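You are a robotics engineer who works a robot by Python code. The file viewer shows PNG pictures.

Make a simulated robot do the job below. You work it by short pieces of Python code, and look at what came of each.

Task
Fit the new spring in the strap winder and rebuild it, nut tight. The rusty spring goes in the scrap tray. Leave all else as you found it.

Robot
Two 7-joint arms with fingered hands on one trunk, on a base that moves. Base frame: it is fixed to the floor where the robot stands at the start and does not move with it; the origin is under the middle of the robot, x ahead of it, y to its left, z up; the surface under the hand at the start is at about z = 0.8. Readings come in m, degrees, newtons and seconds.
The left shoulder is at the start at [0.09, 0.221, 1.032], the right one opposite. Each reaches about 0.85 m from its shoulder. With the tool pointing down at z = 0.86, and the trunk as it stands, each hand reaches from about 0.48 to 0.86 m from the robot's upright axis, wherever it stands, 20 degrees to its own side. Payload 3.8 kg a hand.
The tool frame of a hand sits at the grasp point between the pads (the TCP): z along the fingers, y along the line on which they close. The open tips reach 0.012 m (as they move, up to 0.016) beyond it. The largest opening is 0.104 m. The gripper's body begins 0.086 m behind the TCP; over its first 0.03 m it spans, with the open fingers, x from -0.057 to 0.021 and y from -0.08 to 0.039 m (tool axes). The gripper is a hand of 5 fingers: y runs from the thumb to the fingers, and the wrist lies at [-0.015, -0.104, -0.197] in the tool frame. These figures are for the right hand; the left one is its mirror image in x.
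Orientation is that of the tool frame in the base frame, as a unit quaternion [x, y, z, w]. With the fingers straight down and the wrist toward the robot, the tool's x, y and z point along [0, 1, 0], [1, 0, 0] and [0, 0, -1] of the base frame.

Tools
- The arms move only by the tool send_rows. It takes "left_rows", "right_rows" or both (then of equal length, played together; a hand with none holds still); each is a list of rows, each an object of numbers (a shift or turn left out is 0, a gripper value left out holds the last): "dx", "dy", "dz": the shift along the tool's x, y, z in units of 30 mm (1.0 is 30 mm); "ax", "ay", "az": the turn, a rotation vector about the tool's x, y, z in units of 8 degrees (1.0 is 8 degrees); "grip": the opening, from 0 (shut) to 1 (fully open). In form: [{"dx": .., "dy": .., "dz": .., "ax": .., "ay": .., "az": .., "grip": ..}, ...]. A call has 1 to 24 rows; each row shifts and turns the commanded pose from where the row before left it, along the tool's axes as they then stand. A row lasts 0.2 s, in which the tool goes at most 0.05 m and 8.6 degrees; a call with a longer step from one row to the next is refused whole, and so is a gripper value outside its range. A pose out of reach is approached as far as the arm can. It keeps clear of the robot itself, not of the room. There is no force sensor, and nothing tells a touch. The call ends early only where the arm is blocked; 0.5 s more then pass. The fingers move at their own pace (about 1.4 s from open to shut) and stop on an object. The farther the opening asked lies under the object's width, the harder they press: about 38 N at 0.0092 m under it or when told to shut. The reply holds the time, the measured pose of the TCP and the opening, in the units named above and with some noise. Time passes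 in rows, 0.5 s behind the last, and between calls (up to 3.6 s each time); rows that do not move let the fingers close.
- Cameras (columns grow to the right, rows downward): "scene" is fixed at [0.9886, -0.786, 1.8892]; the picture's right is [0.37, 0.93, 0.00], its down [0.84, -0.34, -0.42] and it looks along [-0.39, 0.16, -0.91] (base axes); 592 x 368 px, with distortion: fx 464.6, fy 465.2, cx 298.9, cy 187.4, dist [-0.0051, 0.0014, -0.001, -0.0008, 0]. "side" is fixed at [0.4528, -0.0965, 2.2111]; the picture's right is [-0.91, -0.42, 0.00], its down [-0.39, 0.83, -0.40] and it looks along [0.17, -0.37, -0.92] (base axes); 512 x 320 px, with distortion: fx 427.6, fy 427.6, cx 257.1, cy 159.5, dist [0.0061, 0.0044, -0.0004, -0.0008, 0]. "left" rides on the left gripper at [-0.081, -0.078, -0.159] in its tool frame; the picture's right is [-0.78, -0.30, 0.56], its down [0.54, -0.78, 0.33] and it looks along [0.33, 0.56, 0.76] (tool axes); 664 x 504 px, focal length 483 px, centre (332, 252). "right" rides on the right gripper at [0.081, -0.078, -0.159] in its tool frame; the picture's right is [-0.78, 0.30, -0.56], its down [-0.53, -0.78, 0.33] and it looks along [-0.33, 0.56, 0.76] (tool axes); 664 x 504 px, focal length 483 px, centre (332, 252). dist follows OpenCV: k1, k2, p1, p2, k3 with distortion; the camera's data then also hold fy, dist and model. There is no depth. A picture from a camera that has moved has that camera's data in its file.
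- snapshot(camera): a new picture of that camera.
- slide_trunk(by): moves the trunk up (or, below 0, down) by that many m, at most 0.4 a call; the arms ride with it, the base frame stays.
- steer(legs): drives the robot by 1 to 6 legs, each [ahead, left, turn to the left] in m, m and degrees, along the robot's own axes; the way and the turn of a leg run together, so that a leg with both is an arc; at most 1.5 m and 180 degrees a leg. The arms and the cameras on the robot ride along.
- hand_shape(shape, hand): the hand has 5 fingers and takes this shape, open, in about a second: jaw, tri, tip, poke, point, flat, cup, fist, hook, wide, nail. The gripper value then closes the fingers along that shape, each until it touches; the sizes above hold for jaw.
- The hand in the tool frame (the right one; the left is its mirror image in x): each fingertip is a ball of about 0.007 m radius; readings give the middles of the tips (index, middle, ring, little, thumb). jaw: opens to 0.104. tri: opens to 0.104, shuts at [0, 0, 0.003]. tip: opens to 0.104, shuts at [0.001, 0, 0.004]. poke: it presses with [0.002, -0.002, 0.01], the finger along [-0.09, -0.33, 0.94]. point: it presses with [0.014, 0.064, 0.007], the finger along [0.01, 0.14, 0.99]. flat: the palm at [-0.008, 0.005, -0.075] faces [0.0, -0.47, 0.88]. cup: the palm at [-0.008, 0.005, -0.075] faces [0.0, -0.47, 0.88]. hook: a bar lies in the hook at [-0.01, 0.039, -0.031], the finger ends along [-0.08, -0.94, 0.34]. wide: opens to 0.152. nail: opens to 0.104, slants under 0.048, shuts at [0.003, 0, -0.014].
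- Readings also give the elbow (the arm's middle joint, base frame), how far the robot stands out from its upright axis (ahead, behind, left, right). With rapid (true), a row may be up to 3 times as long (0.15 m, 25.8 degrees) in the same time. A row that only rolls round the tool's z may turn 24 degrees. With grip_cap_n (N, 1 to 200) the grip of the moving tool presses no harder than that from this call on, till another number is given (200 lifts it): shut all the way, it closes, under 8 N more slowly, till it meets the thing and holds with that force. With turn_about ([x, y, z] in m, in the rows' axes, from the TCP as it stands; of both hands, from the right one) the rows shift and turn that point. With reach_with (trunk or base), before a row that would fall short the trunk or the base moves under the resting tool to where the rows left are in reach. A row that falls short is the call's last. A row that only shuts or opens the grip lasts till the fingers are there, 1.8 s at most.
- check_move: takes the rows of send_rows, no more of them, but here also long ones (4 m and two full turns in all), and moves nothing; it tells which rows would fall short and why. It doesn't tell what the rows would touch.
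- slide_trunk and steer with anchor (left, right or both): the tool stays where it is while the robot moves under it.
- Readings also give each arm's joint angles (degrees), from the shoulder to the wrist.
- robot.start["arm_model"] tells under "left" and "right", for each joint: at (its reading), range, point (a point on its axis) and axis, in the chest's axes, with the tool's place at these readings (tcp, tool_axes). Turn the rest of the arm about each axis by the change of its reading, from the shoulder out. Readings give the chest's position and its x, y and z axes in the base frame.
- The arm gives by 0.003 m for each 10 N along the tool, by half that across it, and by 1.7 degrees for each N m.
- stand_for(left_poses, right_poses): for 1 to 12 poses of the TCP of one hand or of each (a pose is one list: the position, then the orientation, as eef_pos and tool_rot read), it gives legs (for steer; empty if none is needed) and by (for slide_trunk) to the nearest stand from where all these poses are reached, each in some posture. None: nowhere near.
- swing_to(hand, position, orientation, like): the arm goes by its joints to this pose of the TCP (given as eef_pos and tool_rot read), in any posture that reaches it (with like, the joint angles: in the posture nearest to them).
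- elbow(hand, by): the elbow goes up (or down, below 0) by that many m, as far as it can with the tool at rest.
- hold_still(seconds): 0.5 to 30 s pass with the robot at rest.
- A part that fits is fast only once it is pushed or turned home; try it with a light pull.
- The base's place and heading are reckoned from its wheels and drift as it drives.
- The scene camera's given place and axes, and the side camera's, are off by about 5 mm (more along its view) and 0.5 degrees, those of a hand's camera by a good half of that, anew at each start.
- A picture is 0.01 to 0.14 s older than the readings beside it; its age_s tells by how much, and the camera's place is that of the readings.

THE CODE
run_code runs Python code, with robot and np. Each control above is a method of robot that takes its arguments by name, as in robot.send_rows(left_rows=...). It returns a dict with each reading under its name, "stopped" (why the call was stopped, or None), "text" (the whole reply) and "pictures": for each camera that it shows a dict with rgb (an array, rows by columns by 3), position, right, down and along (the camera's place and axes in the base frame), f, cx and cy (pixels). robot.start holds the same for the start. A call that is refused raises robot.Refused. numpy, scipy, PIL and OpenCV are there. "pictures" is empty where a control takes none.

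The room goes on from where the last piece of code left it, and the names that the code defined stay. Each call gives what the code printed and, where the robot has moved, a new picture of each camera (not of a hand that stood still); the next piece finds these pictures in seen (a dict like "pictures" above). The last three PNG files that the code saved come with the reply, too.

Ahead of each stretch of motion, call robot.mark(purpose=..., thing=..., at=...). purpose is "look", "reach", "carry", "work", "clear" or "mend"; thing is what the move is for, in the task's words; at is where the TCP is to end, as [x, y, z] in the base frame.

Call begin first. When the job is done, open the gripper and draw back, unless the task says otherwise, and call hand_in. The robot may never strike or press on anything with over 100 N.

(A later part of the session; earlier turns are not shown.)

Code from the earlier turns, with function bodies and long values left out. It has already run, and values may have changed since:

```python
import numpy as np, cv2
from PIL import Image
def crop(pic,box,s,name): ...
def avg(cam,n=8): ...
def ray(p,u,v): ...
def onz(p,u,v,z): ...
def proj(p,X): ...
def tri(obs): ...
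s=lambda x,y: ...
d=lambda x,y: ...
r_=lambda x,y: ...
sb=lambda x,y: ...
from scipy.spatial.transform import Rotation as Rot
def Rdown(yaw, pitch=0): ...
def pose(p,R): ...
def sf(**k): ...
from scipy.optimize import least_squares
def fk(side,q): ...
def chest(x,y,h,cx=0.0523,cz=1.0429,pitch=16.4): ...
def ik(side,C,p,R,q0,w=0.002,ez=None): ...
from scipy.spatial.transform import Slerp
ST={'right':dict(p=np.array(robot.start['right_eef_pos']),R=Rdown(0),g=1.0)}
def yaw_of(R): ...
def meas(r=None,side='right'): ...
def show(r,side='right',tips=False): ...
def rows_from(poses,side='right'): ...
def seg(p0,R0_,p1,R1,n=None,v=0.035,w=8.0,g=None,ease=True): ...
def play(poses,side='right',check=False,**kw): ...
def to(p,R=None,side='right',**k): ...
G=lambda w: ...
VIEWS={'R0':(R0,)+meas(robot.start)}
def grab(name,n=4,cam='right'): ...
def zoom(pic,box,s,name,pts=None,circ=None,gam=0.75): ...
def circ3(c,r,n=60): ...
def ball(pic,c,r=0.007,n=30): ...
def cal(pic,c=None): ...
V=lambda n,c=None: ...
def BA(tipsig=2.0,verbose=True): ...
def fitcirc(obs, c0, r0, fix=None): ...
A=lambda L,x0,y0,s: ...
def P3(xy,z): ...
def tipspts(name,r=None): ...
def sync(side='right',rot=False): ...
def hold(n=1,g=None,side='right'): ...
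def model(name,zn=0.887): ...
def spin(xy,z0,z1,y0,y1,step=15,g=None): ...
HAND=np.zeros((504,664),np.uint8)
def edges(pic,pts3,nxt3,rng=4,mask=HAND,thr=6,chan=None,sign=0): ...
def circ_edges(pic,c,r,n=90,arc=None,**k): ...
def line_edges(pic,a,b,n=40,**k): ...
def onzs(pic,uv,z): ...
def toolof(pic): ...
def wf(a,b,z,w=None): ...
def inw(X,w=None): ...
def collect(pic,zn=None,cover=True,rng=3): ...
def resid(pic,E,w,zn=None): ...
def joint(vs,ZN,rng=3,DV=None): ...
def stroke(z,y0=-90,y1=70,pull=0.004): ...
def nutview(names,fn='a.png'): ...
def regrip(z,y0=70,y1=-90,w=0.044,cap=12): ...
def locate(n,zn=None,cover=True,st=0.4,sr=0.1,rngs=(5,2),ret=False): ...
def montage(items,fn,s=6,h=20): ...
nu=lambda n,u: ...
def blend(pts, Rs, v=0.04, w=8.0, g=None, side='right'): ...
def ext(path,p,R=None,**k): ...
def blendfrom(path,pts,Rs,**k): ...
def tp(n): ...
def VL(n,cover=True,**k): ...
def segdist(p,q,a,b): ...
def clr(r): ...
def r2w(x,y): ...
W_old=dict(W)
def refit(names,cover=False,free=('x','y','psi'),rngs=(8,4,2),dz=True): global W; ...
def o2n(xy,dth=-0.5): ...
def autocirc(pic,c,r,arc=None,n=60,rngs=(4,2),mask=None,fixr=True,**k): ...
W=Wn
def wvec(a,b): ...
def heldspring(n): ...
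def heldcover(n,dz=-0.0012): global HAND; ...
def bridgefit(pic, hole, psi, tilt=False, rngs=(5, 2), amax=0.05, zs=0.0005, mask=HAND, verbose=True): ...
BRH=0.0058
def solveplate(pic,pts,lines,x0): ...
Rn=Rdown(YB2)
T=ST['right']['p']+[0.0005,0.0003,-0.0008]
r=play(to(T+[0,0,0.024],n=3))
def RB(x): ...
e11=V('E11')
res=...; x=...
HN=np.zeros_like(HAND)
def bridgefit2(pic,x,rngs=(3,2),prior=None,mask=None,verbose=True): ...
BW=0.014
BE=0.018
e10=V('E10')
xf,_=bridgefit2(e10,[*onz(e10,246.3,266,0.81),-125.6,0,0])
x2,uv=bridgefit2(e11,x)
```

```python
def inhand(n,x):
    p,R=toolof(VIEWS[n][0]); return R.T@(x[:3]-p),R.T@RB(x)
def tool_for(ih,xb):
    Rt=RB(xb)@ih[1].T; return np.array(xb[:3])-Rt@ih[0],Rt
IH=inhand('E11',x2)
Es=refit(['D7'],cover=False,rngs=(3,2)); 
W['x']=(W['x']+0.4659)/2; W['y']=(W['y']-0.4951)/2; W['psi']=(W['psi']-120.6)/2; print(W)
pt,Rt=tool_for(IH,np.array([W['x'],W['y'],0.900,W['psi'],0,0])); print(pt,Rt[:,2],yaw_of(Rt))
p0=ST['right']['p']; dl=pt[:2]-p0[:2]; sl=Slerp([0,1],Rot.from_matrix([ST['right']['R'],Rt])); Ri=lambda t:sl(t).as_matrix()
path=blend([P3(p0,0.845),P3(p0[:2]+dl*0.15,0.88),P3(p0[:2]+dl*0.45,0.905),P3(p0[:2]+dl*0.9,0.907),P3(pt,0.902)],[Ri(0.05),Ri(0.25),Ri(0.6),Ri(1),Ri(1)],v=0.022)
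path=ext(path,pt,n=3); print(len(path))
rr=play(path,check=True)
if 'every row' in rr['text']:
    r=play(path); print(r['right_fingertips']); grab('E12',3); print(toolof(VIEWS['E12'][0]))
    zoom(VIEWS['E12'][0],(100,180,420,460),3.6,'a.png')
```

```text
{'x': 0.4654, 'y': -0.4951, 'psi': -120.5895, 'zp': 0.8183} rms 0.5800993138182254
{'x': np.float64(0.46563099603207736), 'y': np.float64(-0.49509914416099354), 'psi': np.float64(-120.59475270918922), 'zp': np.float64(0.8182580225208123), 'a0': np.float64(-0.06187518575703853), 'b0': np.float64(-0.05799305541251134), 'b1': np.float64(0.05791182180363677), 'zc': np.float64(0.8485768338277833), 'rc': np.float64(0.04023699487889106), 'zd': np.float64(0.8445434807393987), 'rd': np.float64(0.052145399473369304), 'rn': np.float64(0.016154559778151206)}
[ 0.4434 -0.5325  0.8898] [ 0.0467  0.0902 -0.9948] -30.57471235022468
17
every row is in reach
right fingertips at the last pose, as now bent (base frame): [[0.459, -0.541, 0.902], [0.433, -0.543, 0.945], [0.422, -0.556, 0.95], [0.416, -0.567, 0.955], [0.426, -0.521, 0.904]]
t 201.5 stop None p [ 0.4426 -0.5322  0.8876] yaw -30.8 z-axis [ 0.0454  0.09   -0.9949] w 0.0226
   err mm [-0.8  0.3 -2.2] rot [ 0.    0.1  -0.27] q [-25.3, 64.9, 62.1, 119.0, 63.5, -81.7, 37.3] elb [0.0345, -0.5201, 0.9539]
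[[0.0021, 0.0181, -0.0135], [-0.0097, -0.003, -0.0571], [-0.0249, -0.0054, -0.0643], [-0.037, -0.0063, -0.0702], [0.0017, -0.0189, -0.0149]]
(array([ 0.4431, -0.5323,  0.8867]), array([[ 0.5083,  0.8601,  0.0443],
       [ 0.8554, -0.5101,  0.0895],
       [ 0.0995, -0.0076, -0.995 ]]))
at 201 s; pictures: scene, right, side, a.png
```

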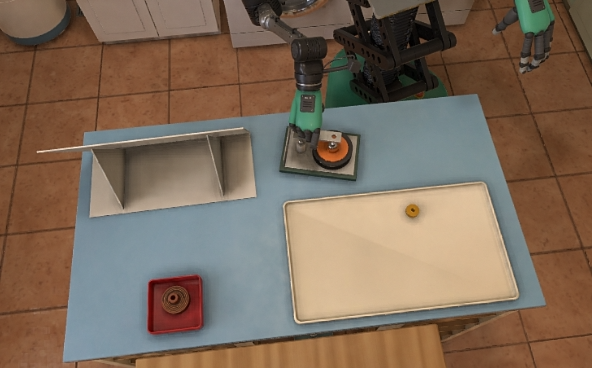

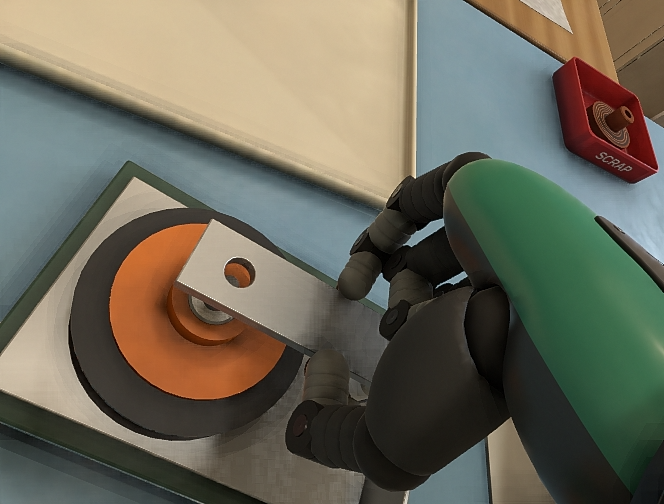

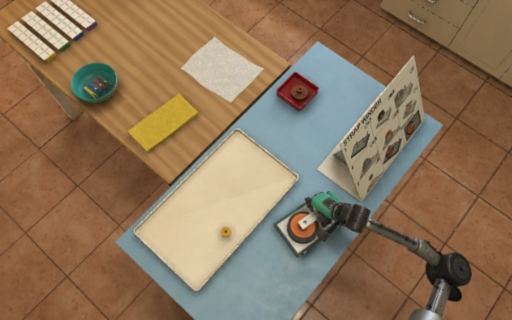

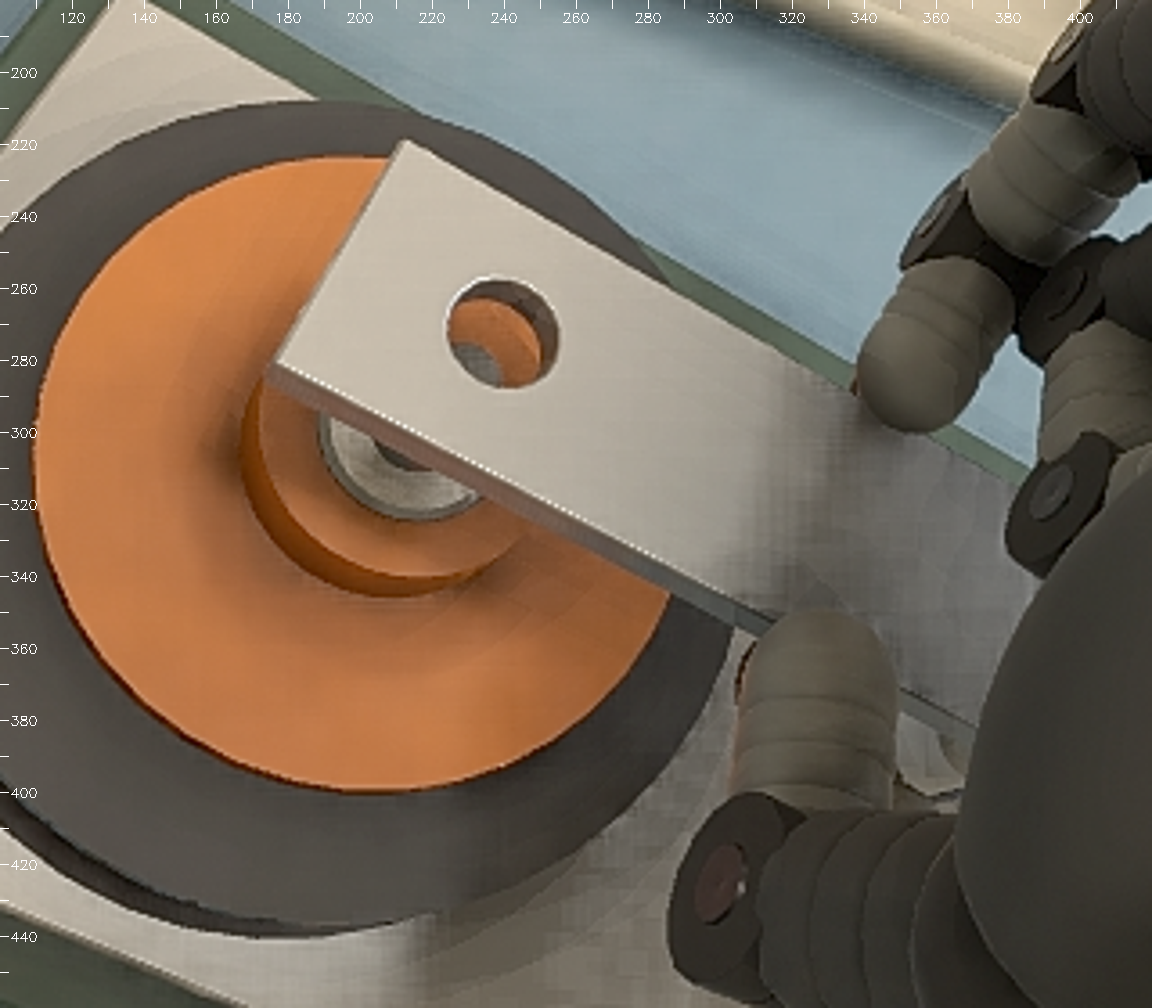

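```python
for k in('zp','zc','zd'): W[k]=W_old[k]
def locplate(n,w,st=0.7,sr=0.08,mask=HAND,extra=None):
    dv=np.zeros(6)
    for rng in(5,2):
        pc=cal(V(n),dv); E={}
        E['a0']=line_edges(pc,wf(w['a0'],w['b0'],w['zp'],w),wf(w['a0'],w['b1'],w['zp'],w),rng=rng,thr=25,mask=mask)
        for k in('b0','b1'): E[k]=line_edges(pc,wf(w['a0'],w[k],w['zp'],w),wf(0.10,w[k],w['zp'],w),n=60,rng=rng,thr=25,mask=mask)
        def f(x):
            pc=cal(V(n),x); r_=resid(pc,E,w)/0.7
            e=[x[:3]/st,x[3:]/sr,np.sign(r_)*np.sqrt(np.log1p(r_**2*2)/2)]
            if extra: e+=[(proj(pc,wf(*q,w))[0]-uv)/0.3 for q,uv in extra]
            return np.concatenate(e)
        dv=least_squares(f,dv,x_scale=[1,1,1,.2,.2,.2]).x
    return cal(V(n),dv),dv,np.vstack(list(E.values()))
def rel(x,w):
    s2=x[:3]+RB(x)@[0.082,0,0]
    print('   big hole',np.round(inw(x[:3],w)[0],4),'small hole',np.round(inw(s2,w)[0],4),'dpsi %.2f pitch %.1f roll %.1f'%(x[3]-w['psi'],x[4],x[5])); return inw(x[:3],w)[0],inw(s2,w)[0]
b4,dv,_=locplate('B4',W_old); print(dv)
MB=HAND.copy(); cv2.circle(MB,(258,275),16,1,-1)
xb,_=bridgefit2(b4,[W_old['x'],W_old['y'],0.8685,W_old['psi'],0,0],mask=MB,prior=lambda x:np.array([(x[2]-0.8685)/0.0003,x[4]/0.2,x[5]/0.2])); rel(xb,W_old)
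def heldbridge(n,extra=None):
    global IH
    M=HN.copy(); cv2.fillPoly(M,[np.array([(212,212),(170,285),(372,395),(400,315)])],1)
    pc,dv,uvp=locplate(n,W,mask=M,extra=extra); print(np.round(dv,2))
    p,R=toolof(VIEWS[n][0]); Rb=R@IH[1]; e_=Rot.from_matrix(Rb).as_euler('ZYX',degrees=True); x0=np.array([*(p+R@IH[0]+pc['position']-V(n)['position']),*e_])
    gp=x0[:3]+Rb@[0.041,0,0]
    x,uv=bridgefit2(pc,x0,prior=lambda x:np.array([((x[:3]+RB(x)@[0.041,0,0])[2]-gp[2])/0.0005,(x[5]-x0[5])/0.7]))
    return pc,x,rel(x,W),np.vstack([uv,uvp])
pc,xh,hh,uv=heldbridge('E12')
zoom(VIEWS['E12'][0],(0,150,420,504),2.8,'a.png',np.vstack([uv,proj(pc,circ3(wf(0,0,0.884),0.0034,20)),proj(pc,circ3(wf(0.082,0,0.8733),0.002,12))]))
```

```text
[ 0.2969 -0.1427 -0.9233  0.0521 -0.0137 -0.0441]
bridge [   0.4662   -0.4906    0.868  -120.2916    0.0394   -0.2985] sd [0.0001 0.0001 0.0002 0.1298 0.1876 0.1679] rms 0.44 {'h': 30, 'p': 34, 'm': 33, 'e': 24}
   big hole [ 0.0002 -0.0004  0.868 ] small hole [ 0.0822 -0.0006  0.8679] dpsi -0.13 pitch 0.0 roll -0.3
[ 0.2  -0.01 -1.02  0.02 -0.01 -0.01]
bridge [   0.4651   -0.4945    0.8971 -120.7616   -0.735     0.5061] sd [0.0002 0.0001 0.0004 0.2972 0.579  0.3326] rms 0.38 {'h': 40, 'p': 41, 'm': 37, 'e': 24}
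   big hole [-0.0003 -0.0008  0.8971] small hole [ 0.0817 -0.001   0.8981] dpsi -0.17 pitch -0.7 roll 0.5
at 201 s; pictures: a.png
```

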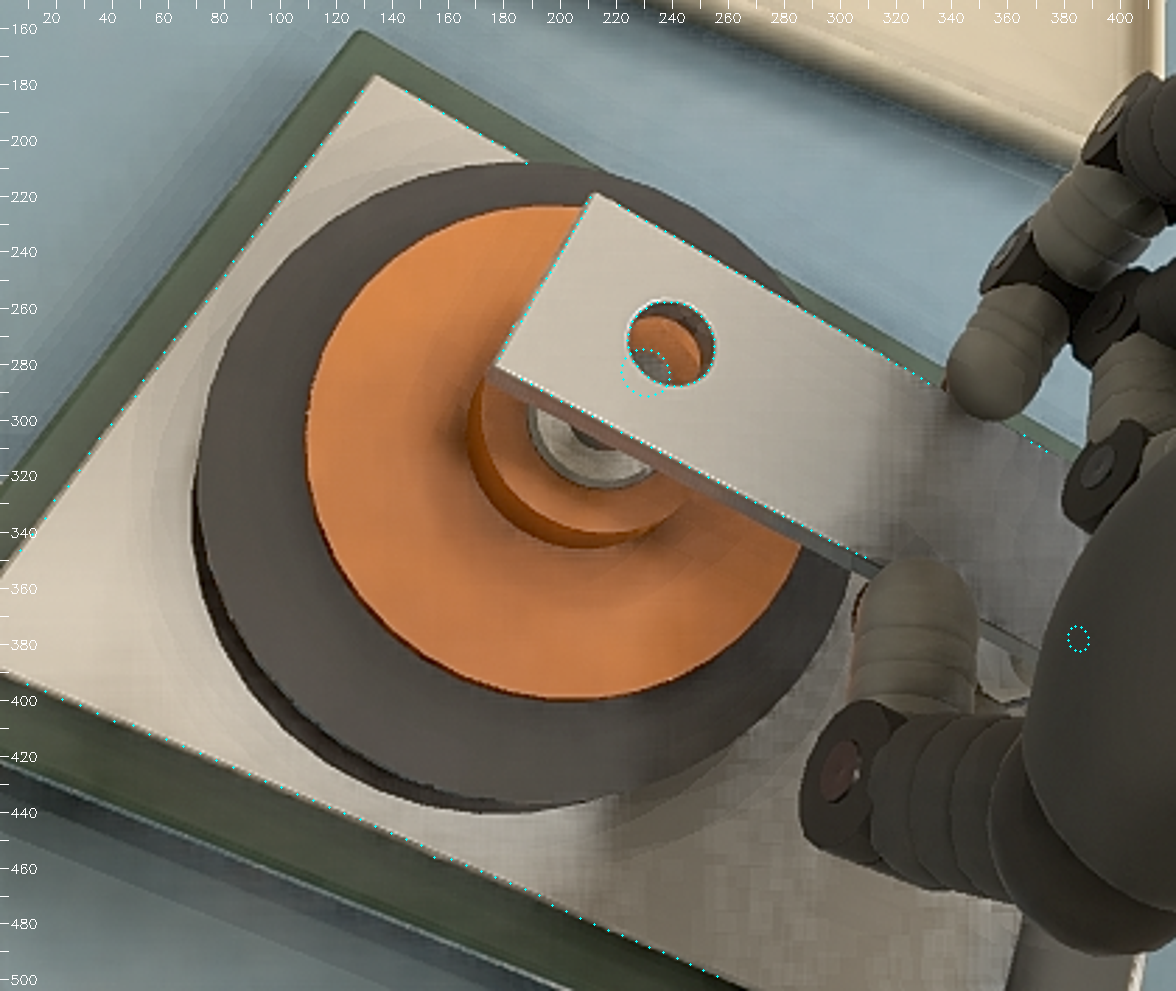

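```python
IH=inhand('E12',xh+np.array([*(V('E12')['position']-pc['position']),0,0,0]))
T=ST['right']['p']+wvec(0.0004,0.0003)+[0,0,0.881-0.8971]
r=play(to(T,n=5)); print(r['right_fingertips']); grab('E13',3); print(inw(tp('E13')))
HN0=HN.copy(); cv2.circle(HN,(245,268),11,1,-1)
pc,xh,hh,uv=heldbridge('E13'); HN[:]=HN0
zoom(VIEWS['E13'][0],(140,190,420,440),4,'a.png',np.vstack([proj(pc,circ3(wf(0,0,0.884),0.0034,20)),proj(pc,circ3(wf(0.082,0,0.8733),0.002,12))]))
```

```text
t 202.7 stop None p [ 0.4431 -0.5319  0.8725] yaw -30.8 z-axis [ 0.0454  0.09   -0.9949] w 0.0232
   err mm [-0.3  1.1 -1.2] rot [ 0.    0.1  -0.27] q [-25.8, 63.8, 60.4, 119.3, 62.2, -79.7, 37.3] elb [0.0334, -0.5151, 0.9474]
[[0.0024, 0.0181, -0.0133], [-0.0097, -0.003, -0.0571], [-0.0237, -0.0051, -0.0642], [-0.037, -0.0063, -0.0702], [0.0018, -0.0214, -0.0135]]
[[0.0437 0.     0.8725]]
[-0.26  0.32 -0.94  0.02 -0.03 -0.08]
bridge [   0.4648   -0.4939    0.8817 -121.1777   -2.6537    3.2137] sd [0.0002 0.0001 0.0004 0.2941 0.5647 0.3756] rms 0.52 {'h': 29, 'p': 42, 'm': 37, 'e': 24}
   big hole [-0.0006 -0.0013  0.8817] small hole [ 0.0813 -0.0021  0.8855] dpsi -0.58 pitch -2.7 roll 3.2
at 203 s; pictures: scene, right, side, a.png
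```

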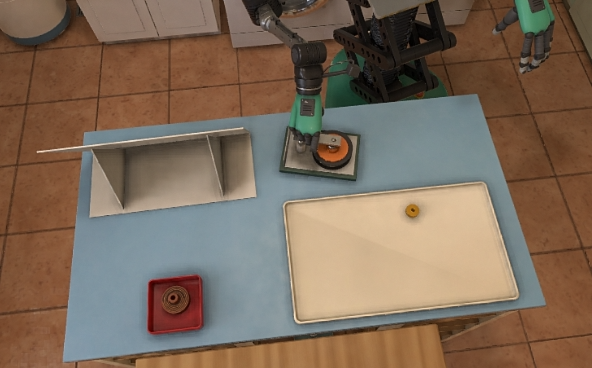

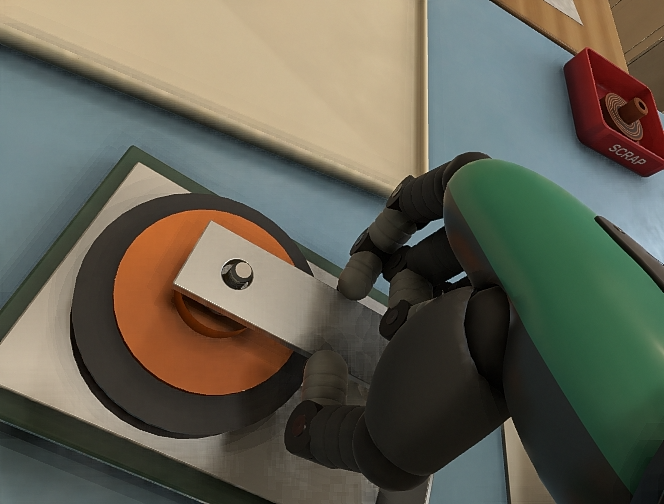

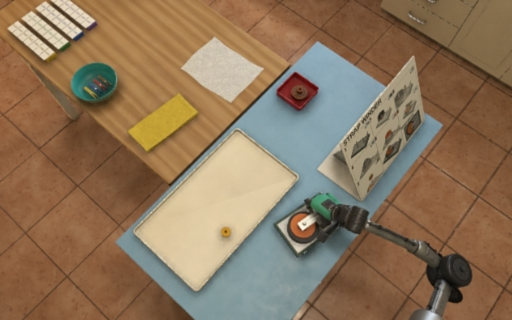

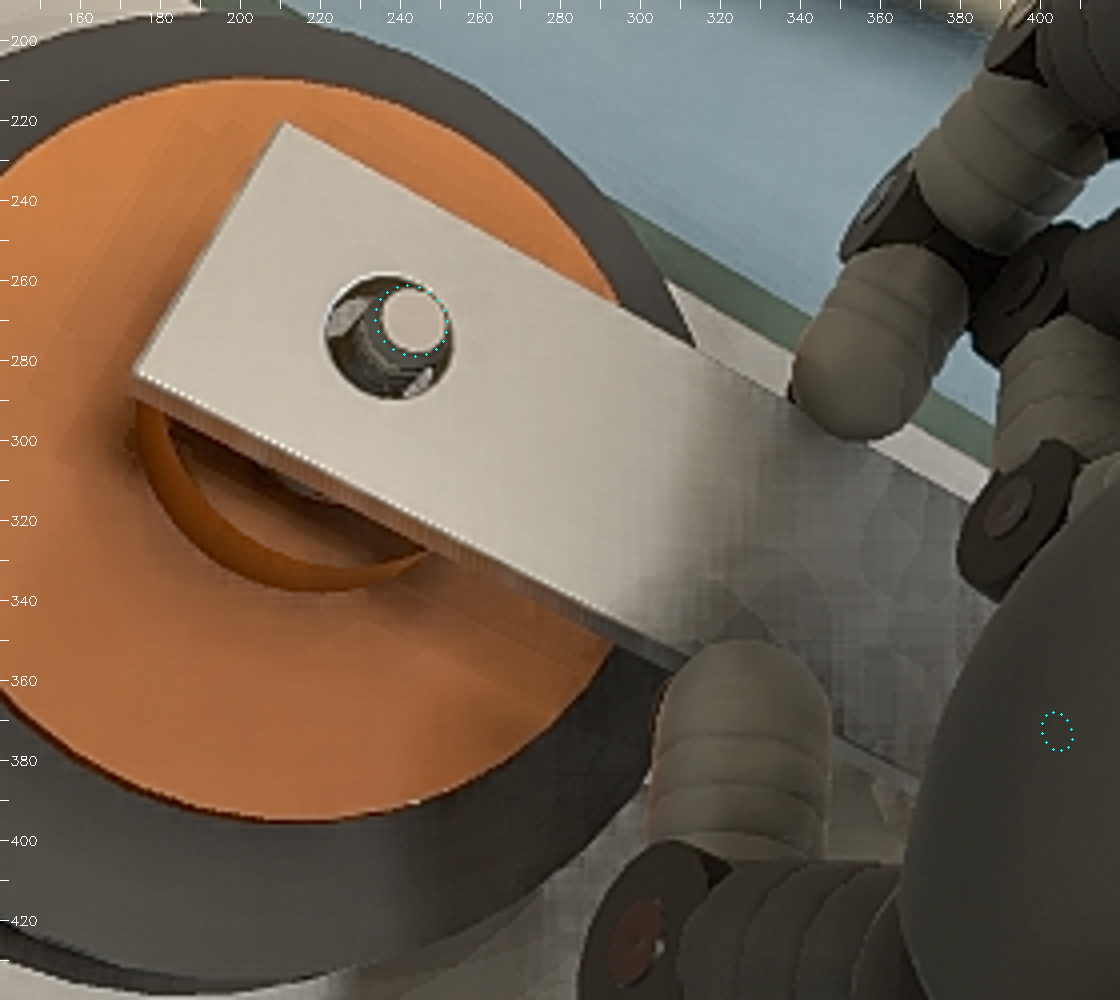

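```python
IH=inhand('E13',xh+np.array([*(V('E13')['position']-pc['position']),0,0,0]))
T=ST['right']['p']+wvec(0.0005,0.0011)+[0,0,-0.0065]
r=play(to(T,n=3)); print(r['right_fingertips']); grab('E14',3); print(inw(tp('E14')))
HN0=HN.copy(); cv2.circle(HN,(249,265),14,1,-1)
pc,xh,hh,uv=heldbridge('E14'); HN[:]=HN0
zoom(VIEWS['E14'][0],(140,190,420,440),4,'a.png',np.vstack([uv,proj(pc,circ3(wf(0,0,0.884),0.0034,20)),proj(pc,circ3(wf(0.082,0,0.8733),0.002,12))]))
```

```text
t 203.6 stop None p [ 0.4439 -0.5339  0.8675] yaw -30.8 z-axis [ 0.0454  0.09   -0.9949] w 0.0232
   err mm [-0.2  0.1  0.3] rot [ 0.    0.1  -0.27] q [-25.9, 63.5, 59.8, 119.0, 61.8, -78.9, 37.2] elb [0.0304, -0.5165, 0.9467]
[[0.0024, 0.0181, -0.0133], [-0.0097, -0.003, -0.0571], [-0.0237, -0.0051, -0.0642], [-0.037, -0.0063, -0.0702], [0.0018, -0.0214, -0.0135]]
[[0.0447 0.0008 0.8673]]
[ 0.09 -0.32 -0.53  0.05  0.   -0.06]
bridge [   0.4659   -0.4959    0.8761 -121.5678   -3.2713    3.9903] sd [0.0002 0.0001 0.0004 0.271  0.517  0.3677] rms 0.36 {'h': 28, 'p': 42, 'm': 37, 'e': 24}
   big hole [0.0006 0.0007 0.8761] small hole [ 0.0824 -0.0007  0.8808] dpsi -0.97 pitch -3.3 roll 4.0
at 204 s; pictures: scene, right, side, a.png
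```

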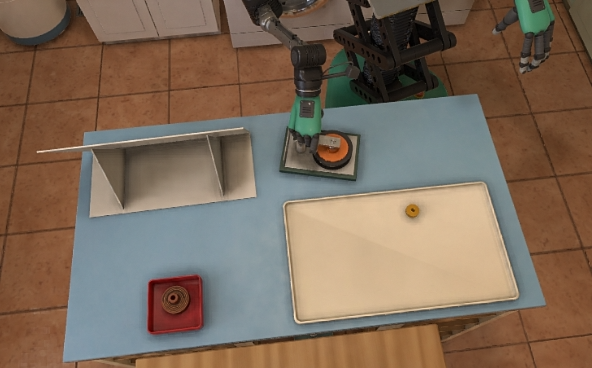

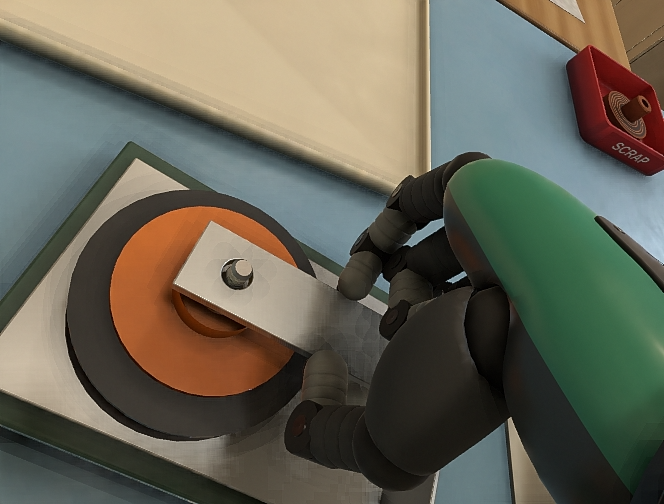

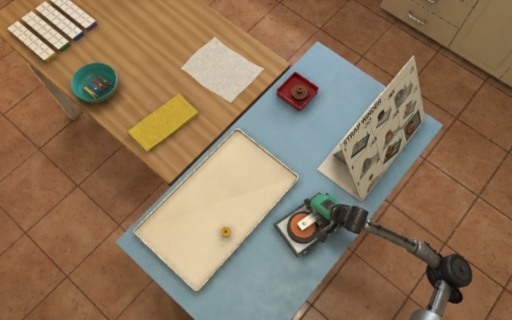

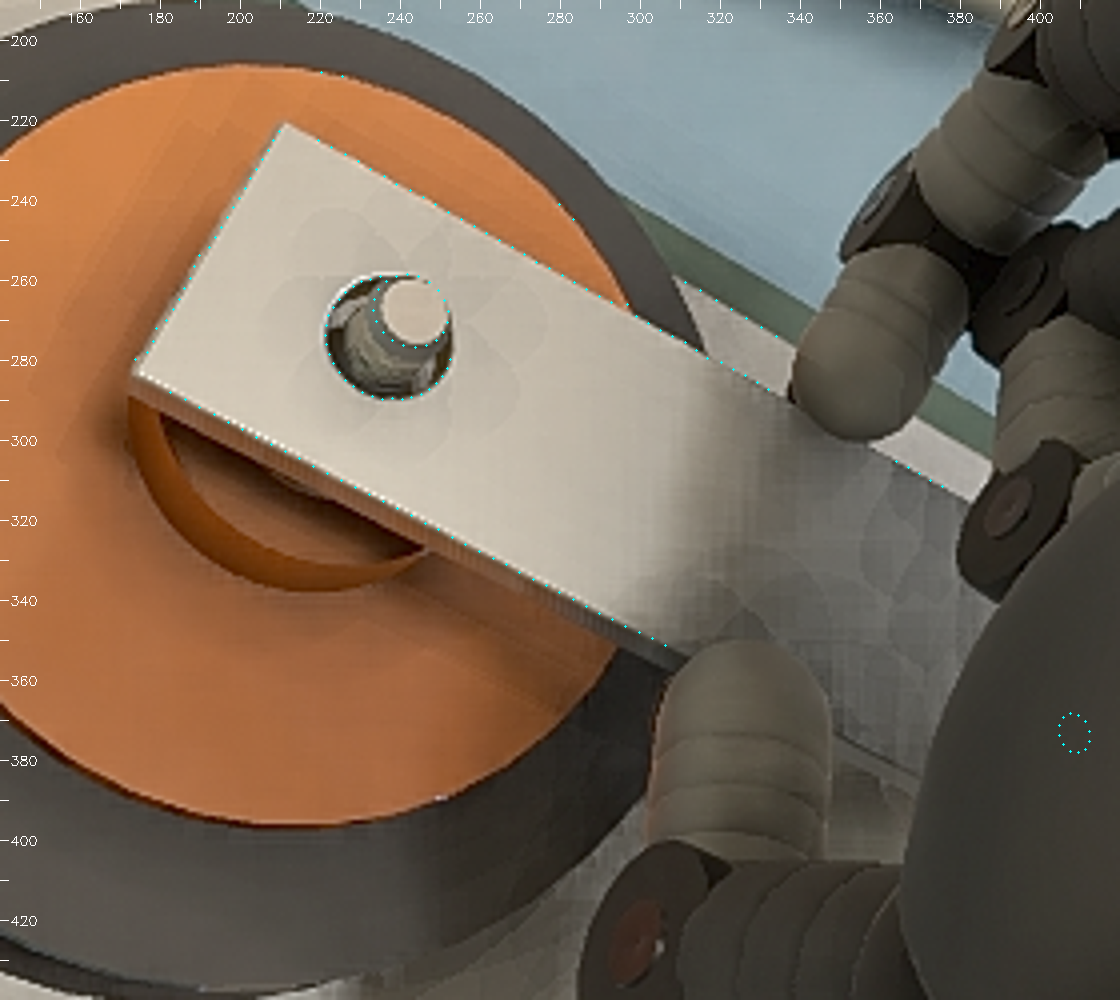

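```python
IH=inhand('E14',xh+np.array([*(V('E14')['position']-pc['position']),0,0,0]))
T=ST['right']['p']+wvec(-0.0002,0.0)+[0,0,-0.0115]
robot.mark(purpose='work',thing='bridge',at=[float(x) for x in T])
r=play(to(T,n=5)); print(r['right_fingertips']); grab('E15',3); print(inw(tp('E15')))
zoom(VIEWS['E15'][0],(140,190,420,440),4,'a.png')
```

```text
t 204.8 stop None p [ 0.4447 -0.533   0.8588] yaw -30.7 z-axis [ 0.0452  0.0901 -0.9949] w 0.0239
   err mm [0.5 0.8 3.1] rot [ 0.    0.09 -0.11] q [-26.3, 62.8, 58.5, 119.2, 60.7, -77.4, 37.4] elb [0.027, -0.5136, 0.9432]
[[0.0033, 0.0177, -0.0139], [-0.0097, -0.003, -0.0571], [-0.0237, -0.0051, -0.0642], [-0.037, -0.0063, -0.0702], [0.0021, -0.0211, -0.0148]]
[[0.0447 0.0018 0.858 ]]
at 205 s; pictures: scene, right, side, a.png
```

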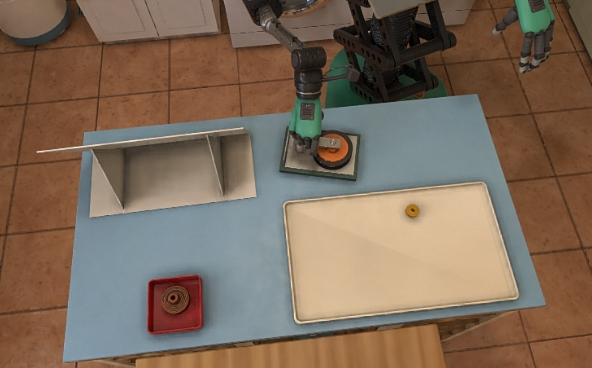

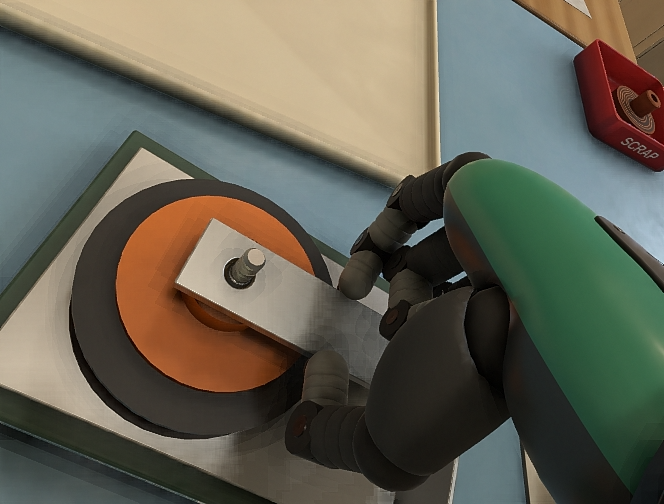

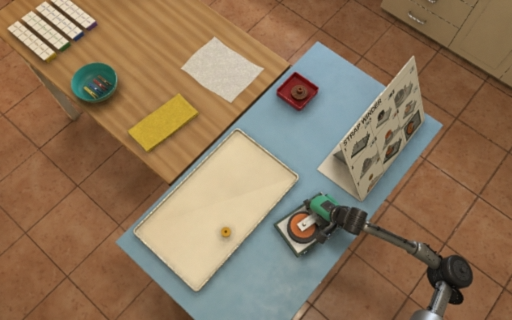

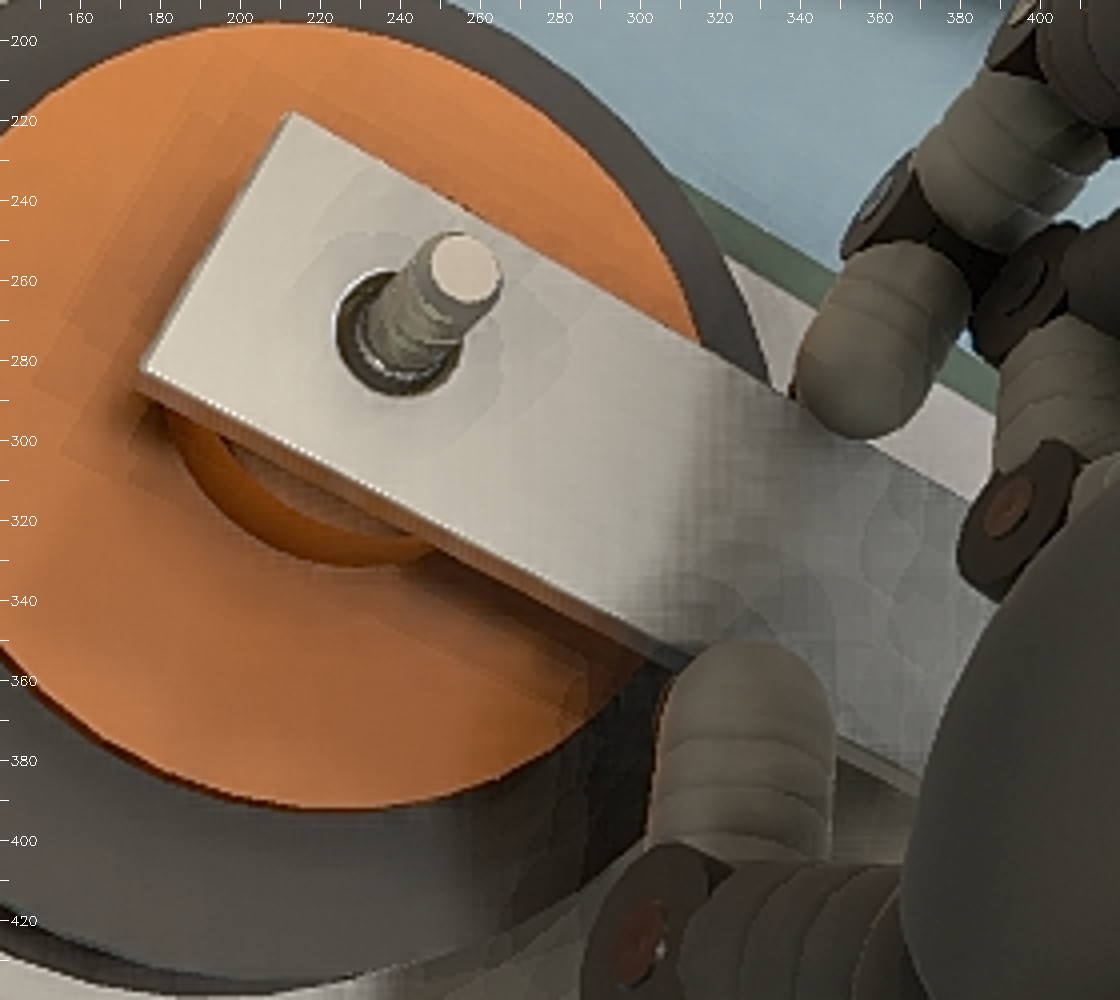

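```python
M=HN.copy(); cv2.fillPoly(M,[np.array([(212,212),(170,285),(372,395),(400,315)])],1)
pc,dv,_=locplate('E15',W,mask=M,extra=[((0,0,0.884),(256.3,257.2))]); print(dv)
M2=HN.copy(); cv2.circle(M2,(253,261),15,1,-1)
x,uv=bridgefit2(pc,[*onz(pc,239.8,273.2,0.868),W['psi'],0,0],mask=M2,rngs=(4,2)); rel(x,W)
x,uv=bridgefit2(pc,x,mask=M2,rngs=(2,),prior=lambda x:np.array([(x[2]-0.868)/0.0004])); rel(x,W)
crop(avg('scene',4),(270,105,370,190),10,'a.png')
```

```text
[-1.4031  0.4931 -1.0691 -0.024  -0.012  -0.1   ]
bridge [   0.4656   -0.495     0.8677 -120.4525    0.2847    5.607 ] sd [0.0003 0.0002 0.0007 0.3168 0.6027 0.6658] rms 0.31 {'h': 29, 'p': 41, 'm': 37, 'e': 24}
   big hole [-0.0001 -0.0001  0.8677] small hole [0.0819 0.0001 0.8673] dpsi 0.14 pitch 0.3 roll 5.6
bridge [   0.4655   -0.4949    0.8679 -120.4595    0.2732    5.406 ] sd [0.0001 0.0001 0.0003 0.3186 0.6056 0.415 ] rms 0.31 {'h': 29, 'p': 41, 'm': 37, 'e': 24}
   big hole [-0.0001 -0.0002  0.8679] small hole [0.0819 0.     0.8676] dpsi 0.14 pitch 0.3 roll 5.4
at 205 s; pictures: a.png
```

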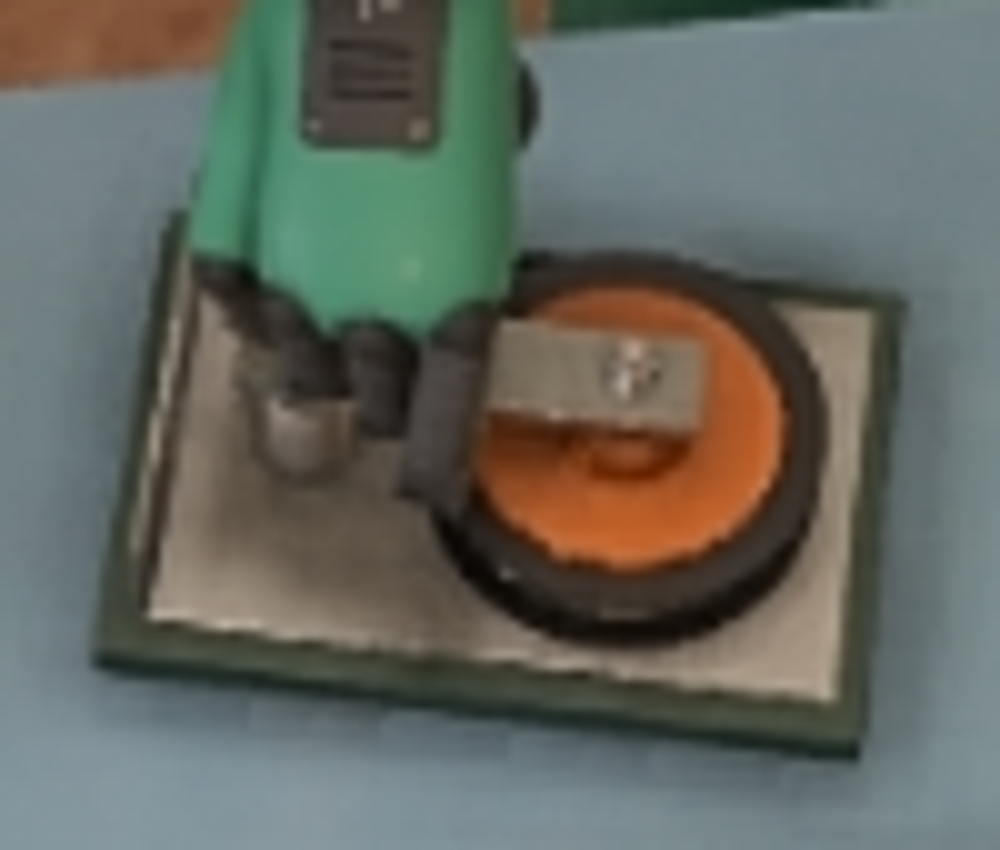

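```python
T=ST['right']['p']; R_=ST['right']['R']
robot.mark(purpose='clear',thing='bridge',at=[float(T[0]),float(T[1]),0.915])
path=[(T+[0,0,0.001],R_,None),(T+[0,0,0.001],R_,G(0.043))]+seg(T+[0,0,0.001],R_,P3(T,0.875),R_,n=2)
path=ext(path,P3(T,0.915),Rdown(-30),n=3)
r=play(path); print(r['right_fingertips']); grab('E16',3)
zoom(VIEWS['E16'][0],(100,200,420,460),3.8,'a.png')
crop(avg('scene',4),(270,105,370,190),10,'b.png')
```

```text
t 207.5 stop None p [ 0.4434 -0.5326  0.9152] yaw -30.2 z-axis [-0.0032 -0.0065 -1.    ] w 0.0428
   err mm [-0.8  1.2  0.2] rot [-0.37  0.18 -0.16] q [-25.8, 70.1, 65.5, 119.2, 62.8, -87.1, 37.3] elb [0.0546, -0.5271, 0.9709]
[[0.0011, 0.0285, -0.0138], [-0.0091, -0.0034, -0.0465], [-0.0252, -0.0072, -0.055], [-0.0361, -0.0078, -0.0613], [0.0006, -0.0294, -0.0148]]
at 207 s; pictures: scene, right, side, a.png, b.png
```

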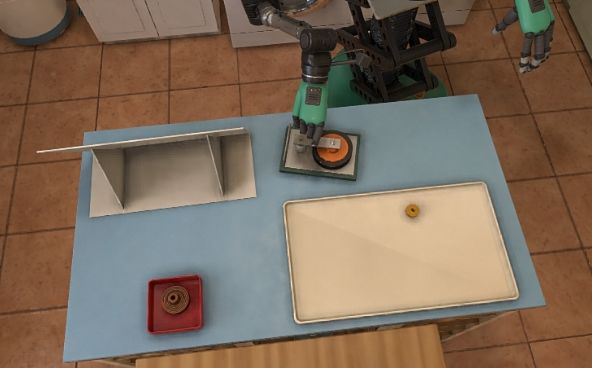

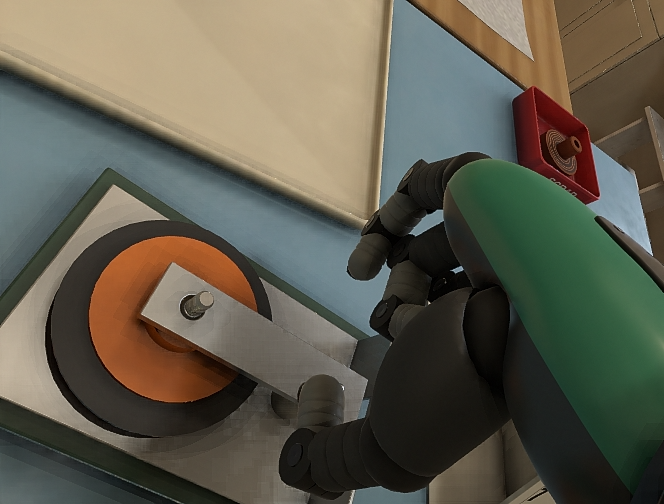

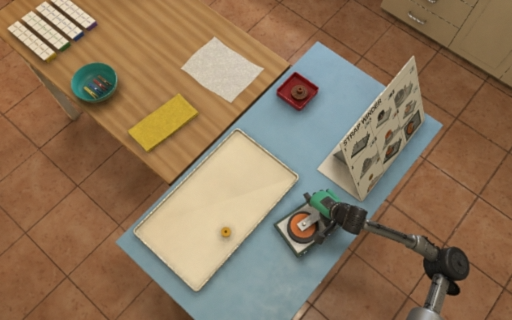

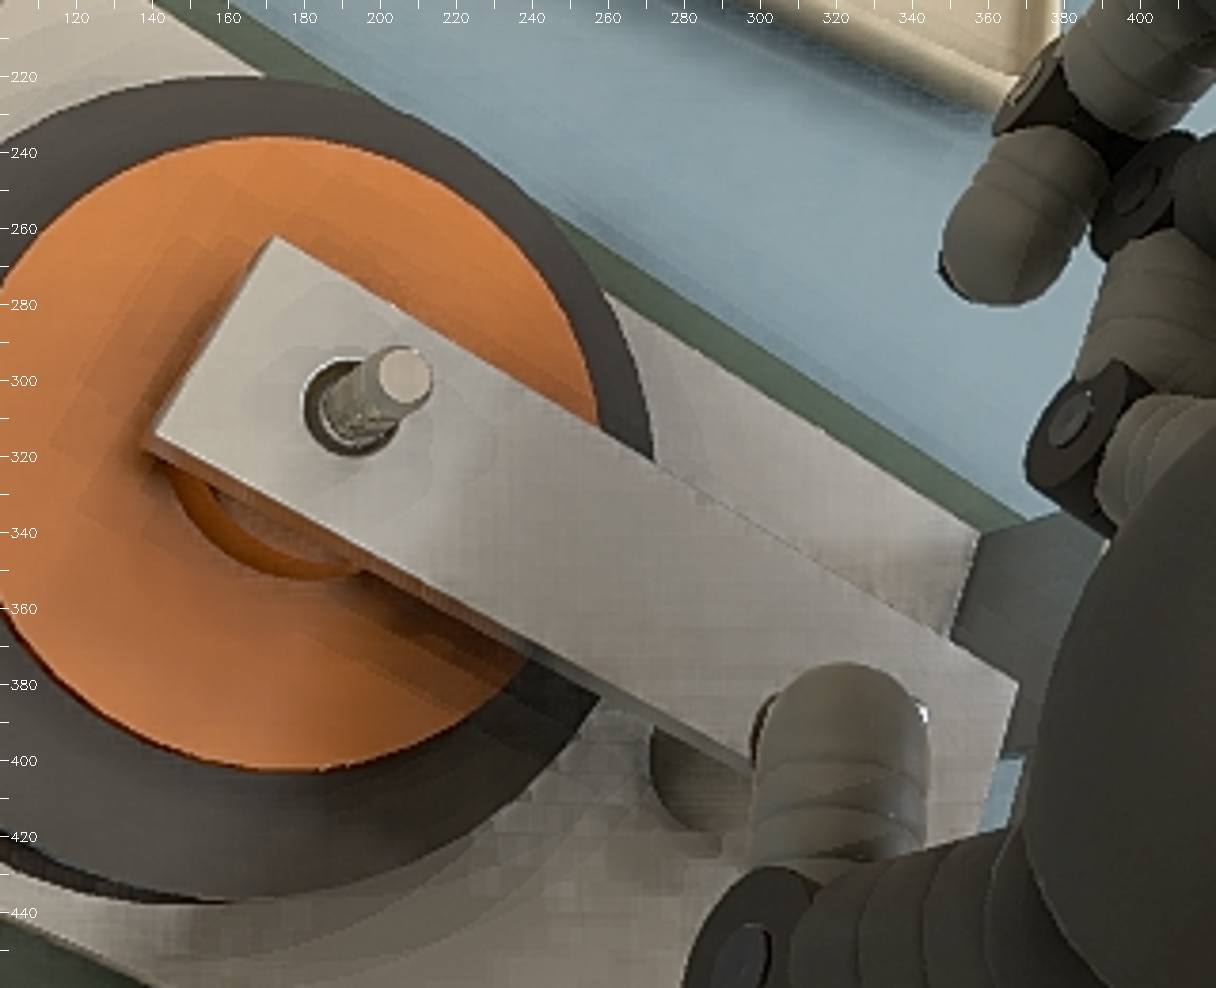

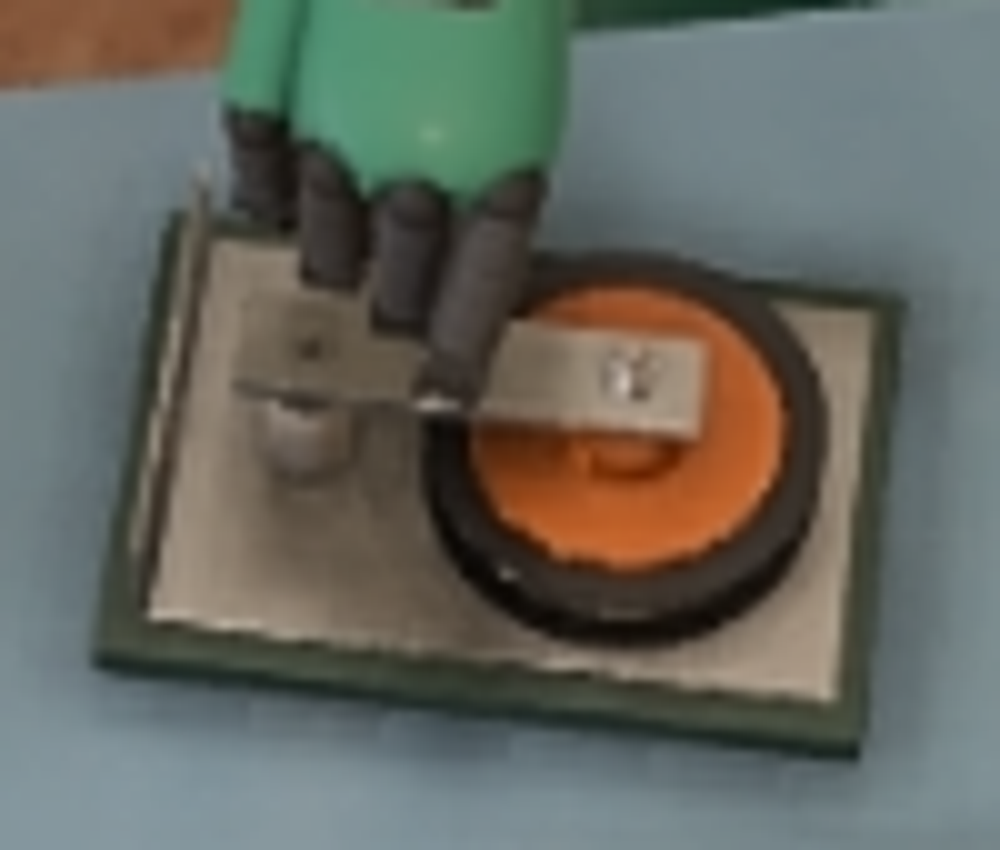

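```python
NUTN=o2n([0.6915,-0.3715]); print(NUTN)
robot.mark(purpose='reach',thing='nut',at=[float(NUTN[0]),float(NUTN[1]),0.819])
r=robot.hand_shape(shape='tri',hand='right'); show(r,tips=True); grab('E17',3)
pc,dv,_=locplate('E17',W); M2=HAND.copy(); cv2.circle(M2,(204,300),13,1,-1)
x,uv=bridgefit2(pc,[W['x'],W['y'],0.868,W['psi'],0,0],mask=M2,rngs=(4,2)); rel(x,W)
Image.fromarray(np.hstack([zoom(VIEWS[n][0],(130,240,390,430),3.2,None) for n in('B1','E17')])).save('a.png')
AX=np.array([W['x'],W['y']])
test=[(P3(NUTN,0.86),Rdown(-10),None),(P3(NUTN,0.819),Rdown(-10),None),(P3(NUTN,0.86),Rdown(-10),None),(P3(AX,0.92),Rdown(65),None),(P3(AX,0.887),Rdown(65),None)]+[(P3(AX,0.887),Rdown(y),None) for y in(20,-25,-70,-95,-120,-70,-25,20,65)]
print(robot.check_move(right_rows=rows_from(test))['text'])
```

```text
[ 0.6916 -0.3779]
t 208.4 stop None p [ 0.4438 -0.5323  0.9152] yaw -30.1 z-axis [-0.0015 -0.0055 -1.    ] w 0.096
   err mm [-0.4  1.5  0.2] rot [-0.31  0.08 -0.1 ] q [-25.8, 70.2, 65.5, 119.2, 62.9, -87.1, 37.4] elb [0.0496, -0.5251, 0.9735]
   tips [[0.0084, 0.0594, 0.0031], [-0.0092, 0.0558, 0.0028], [-0.0252, -0.0072, -0.055], [-0.0361, -0.0078, -0.0613], [0.0, -0.0579, 0.002]]
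bridge [   0.4659   -0.4952    0.8675 -120.4624   -0.3281   -0.2478] sd [0.0002 0.0002 0.0008 0.2436 0.596  0.594 ] rms 0.31 {'h': 27, 'p': 60, 'm': 47, 'e': 24}
   big hole [-0.0001  0.0003  0.8675] small hole [0.0819 0.0004 0.8679] dpsi 0.13 pitch -0.3 roll -0.2
every row is in reach
right fingertips at the last pose, as now bent (base frame): [[0.482, -0.437, 0.883], [0.499, -0.445, 0.882], [0.485, -0.511, 0.941], [0.495, -0.517, 0.948], [0.44, -0.548, 0.884]]
at 208 s; pictures: scene, right, side, a.png
```

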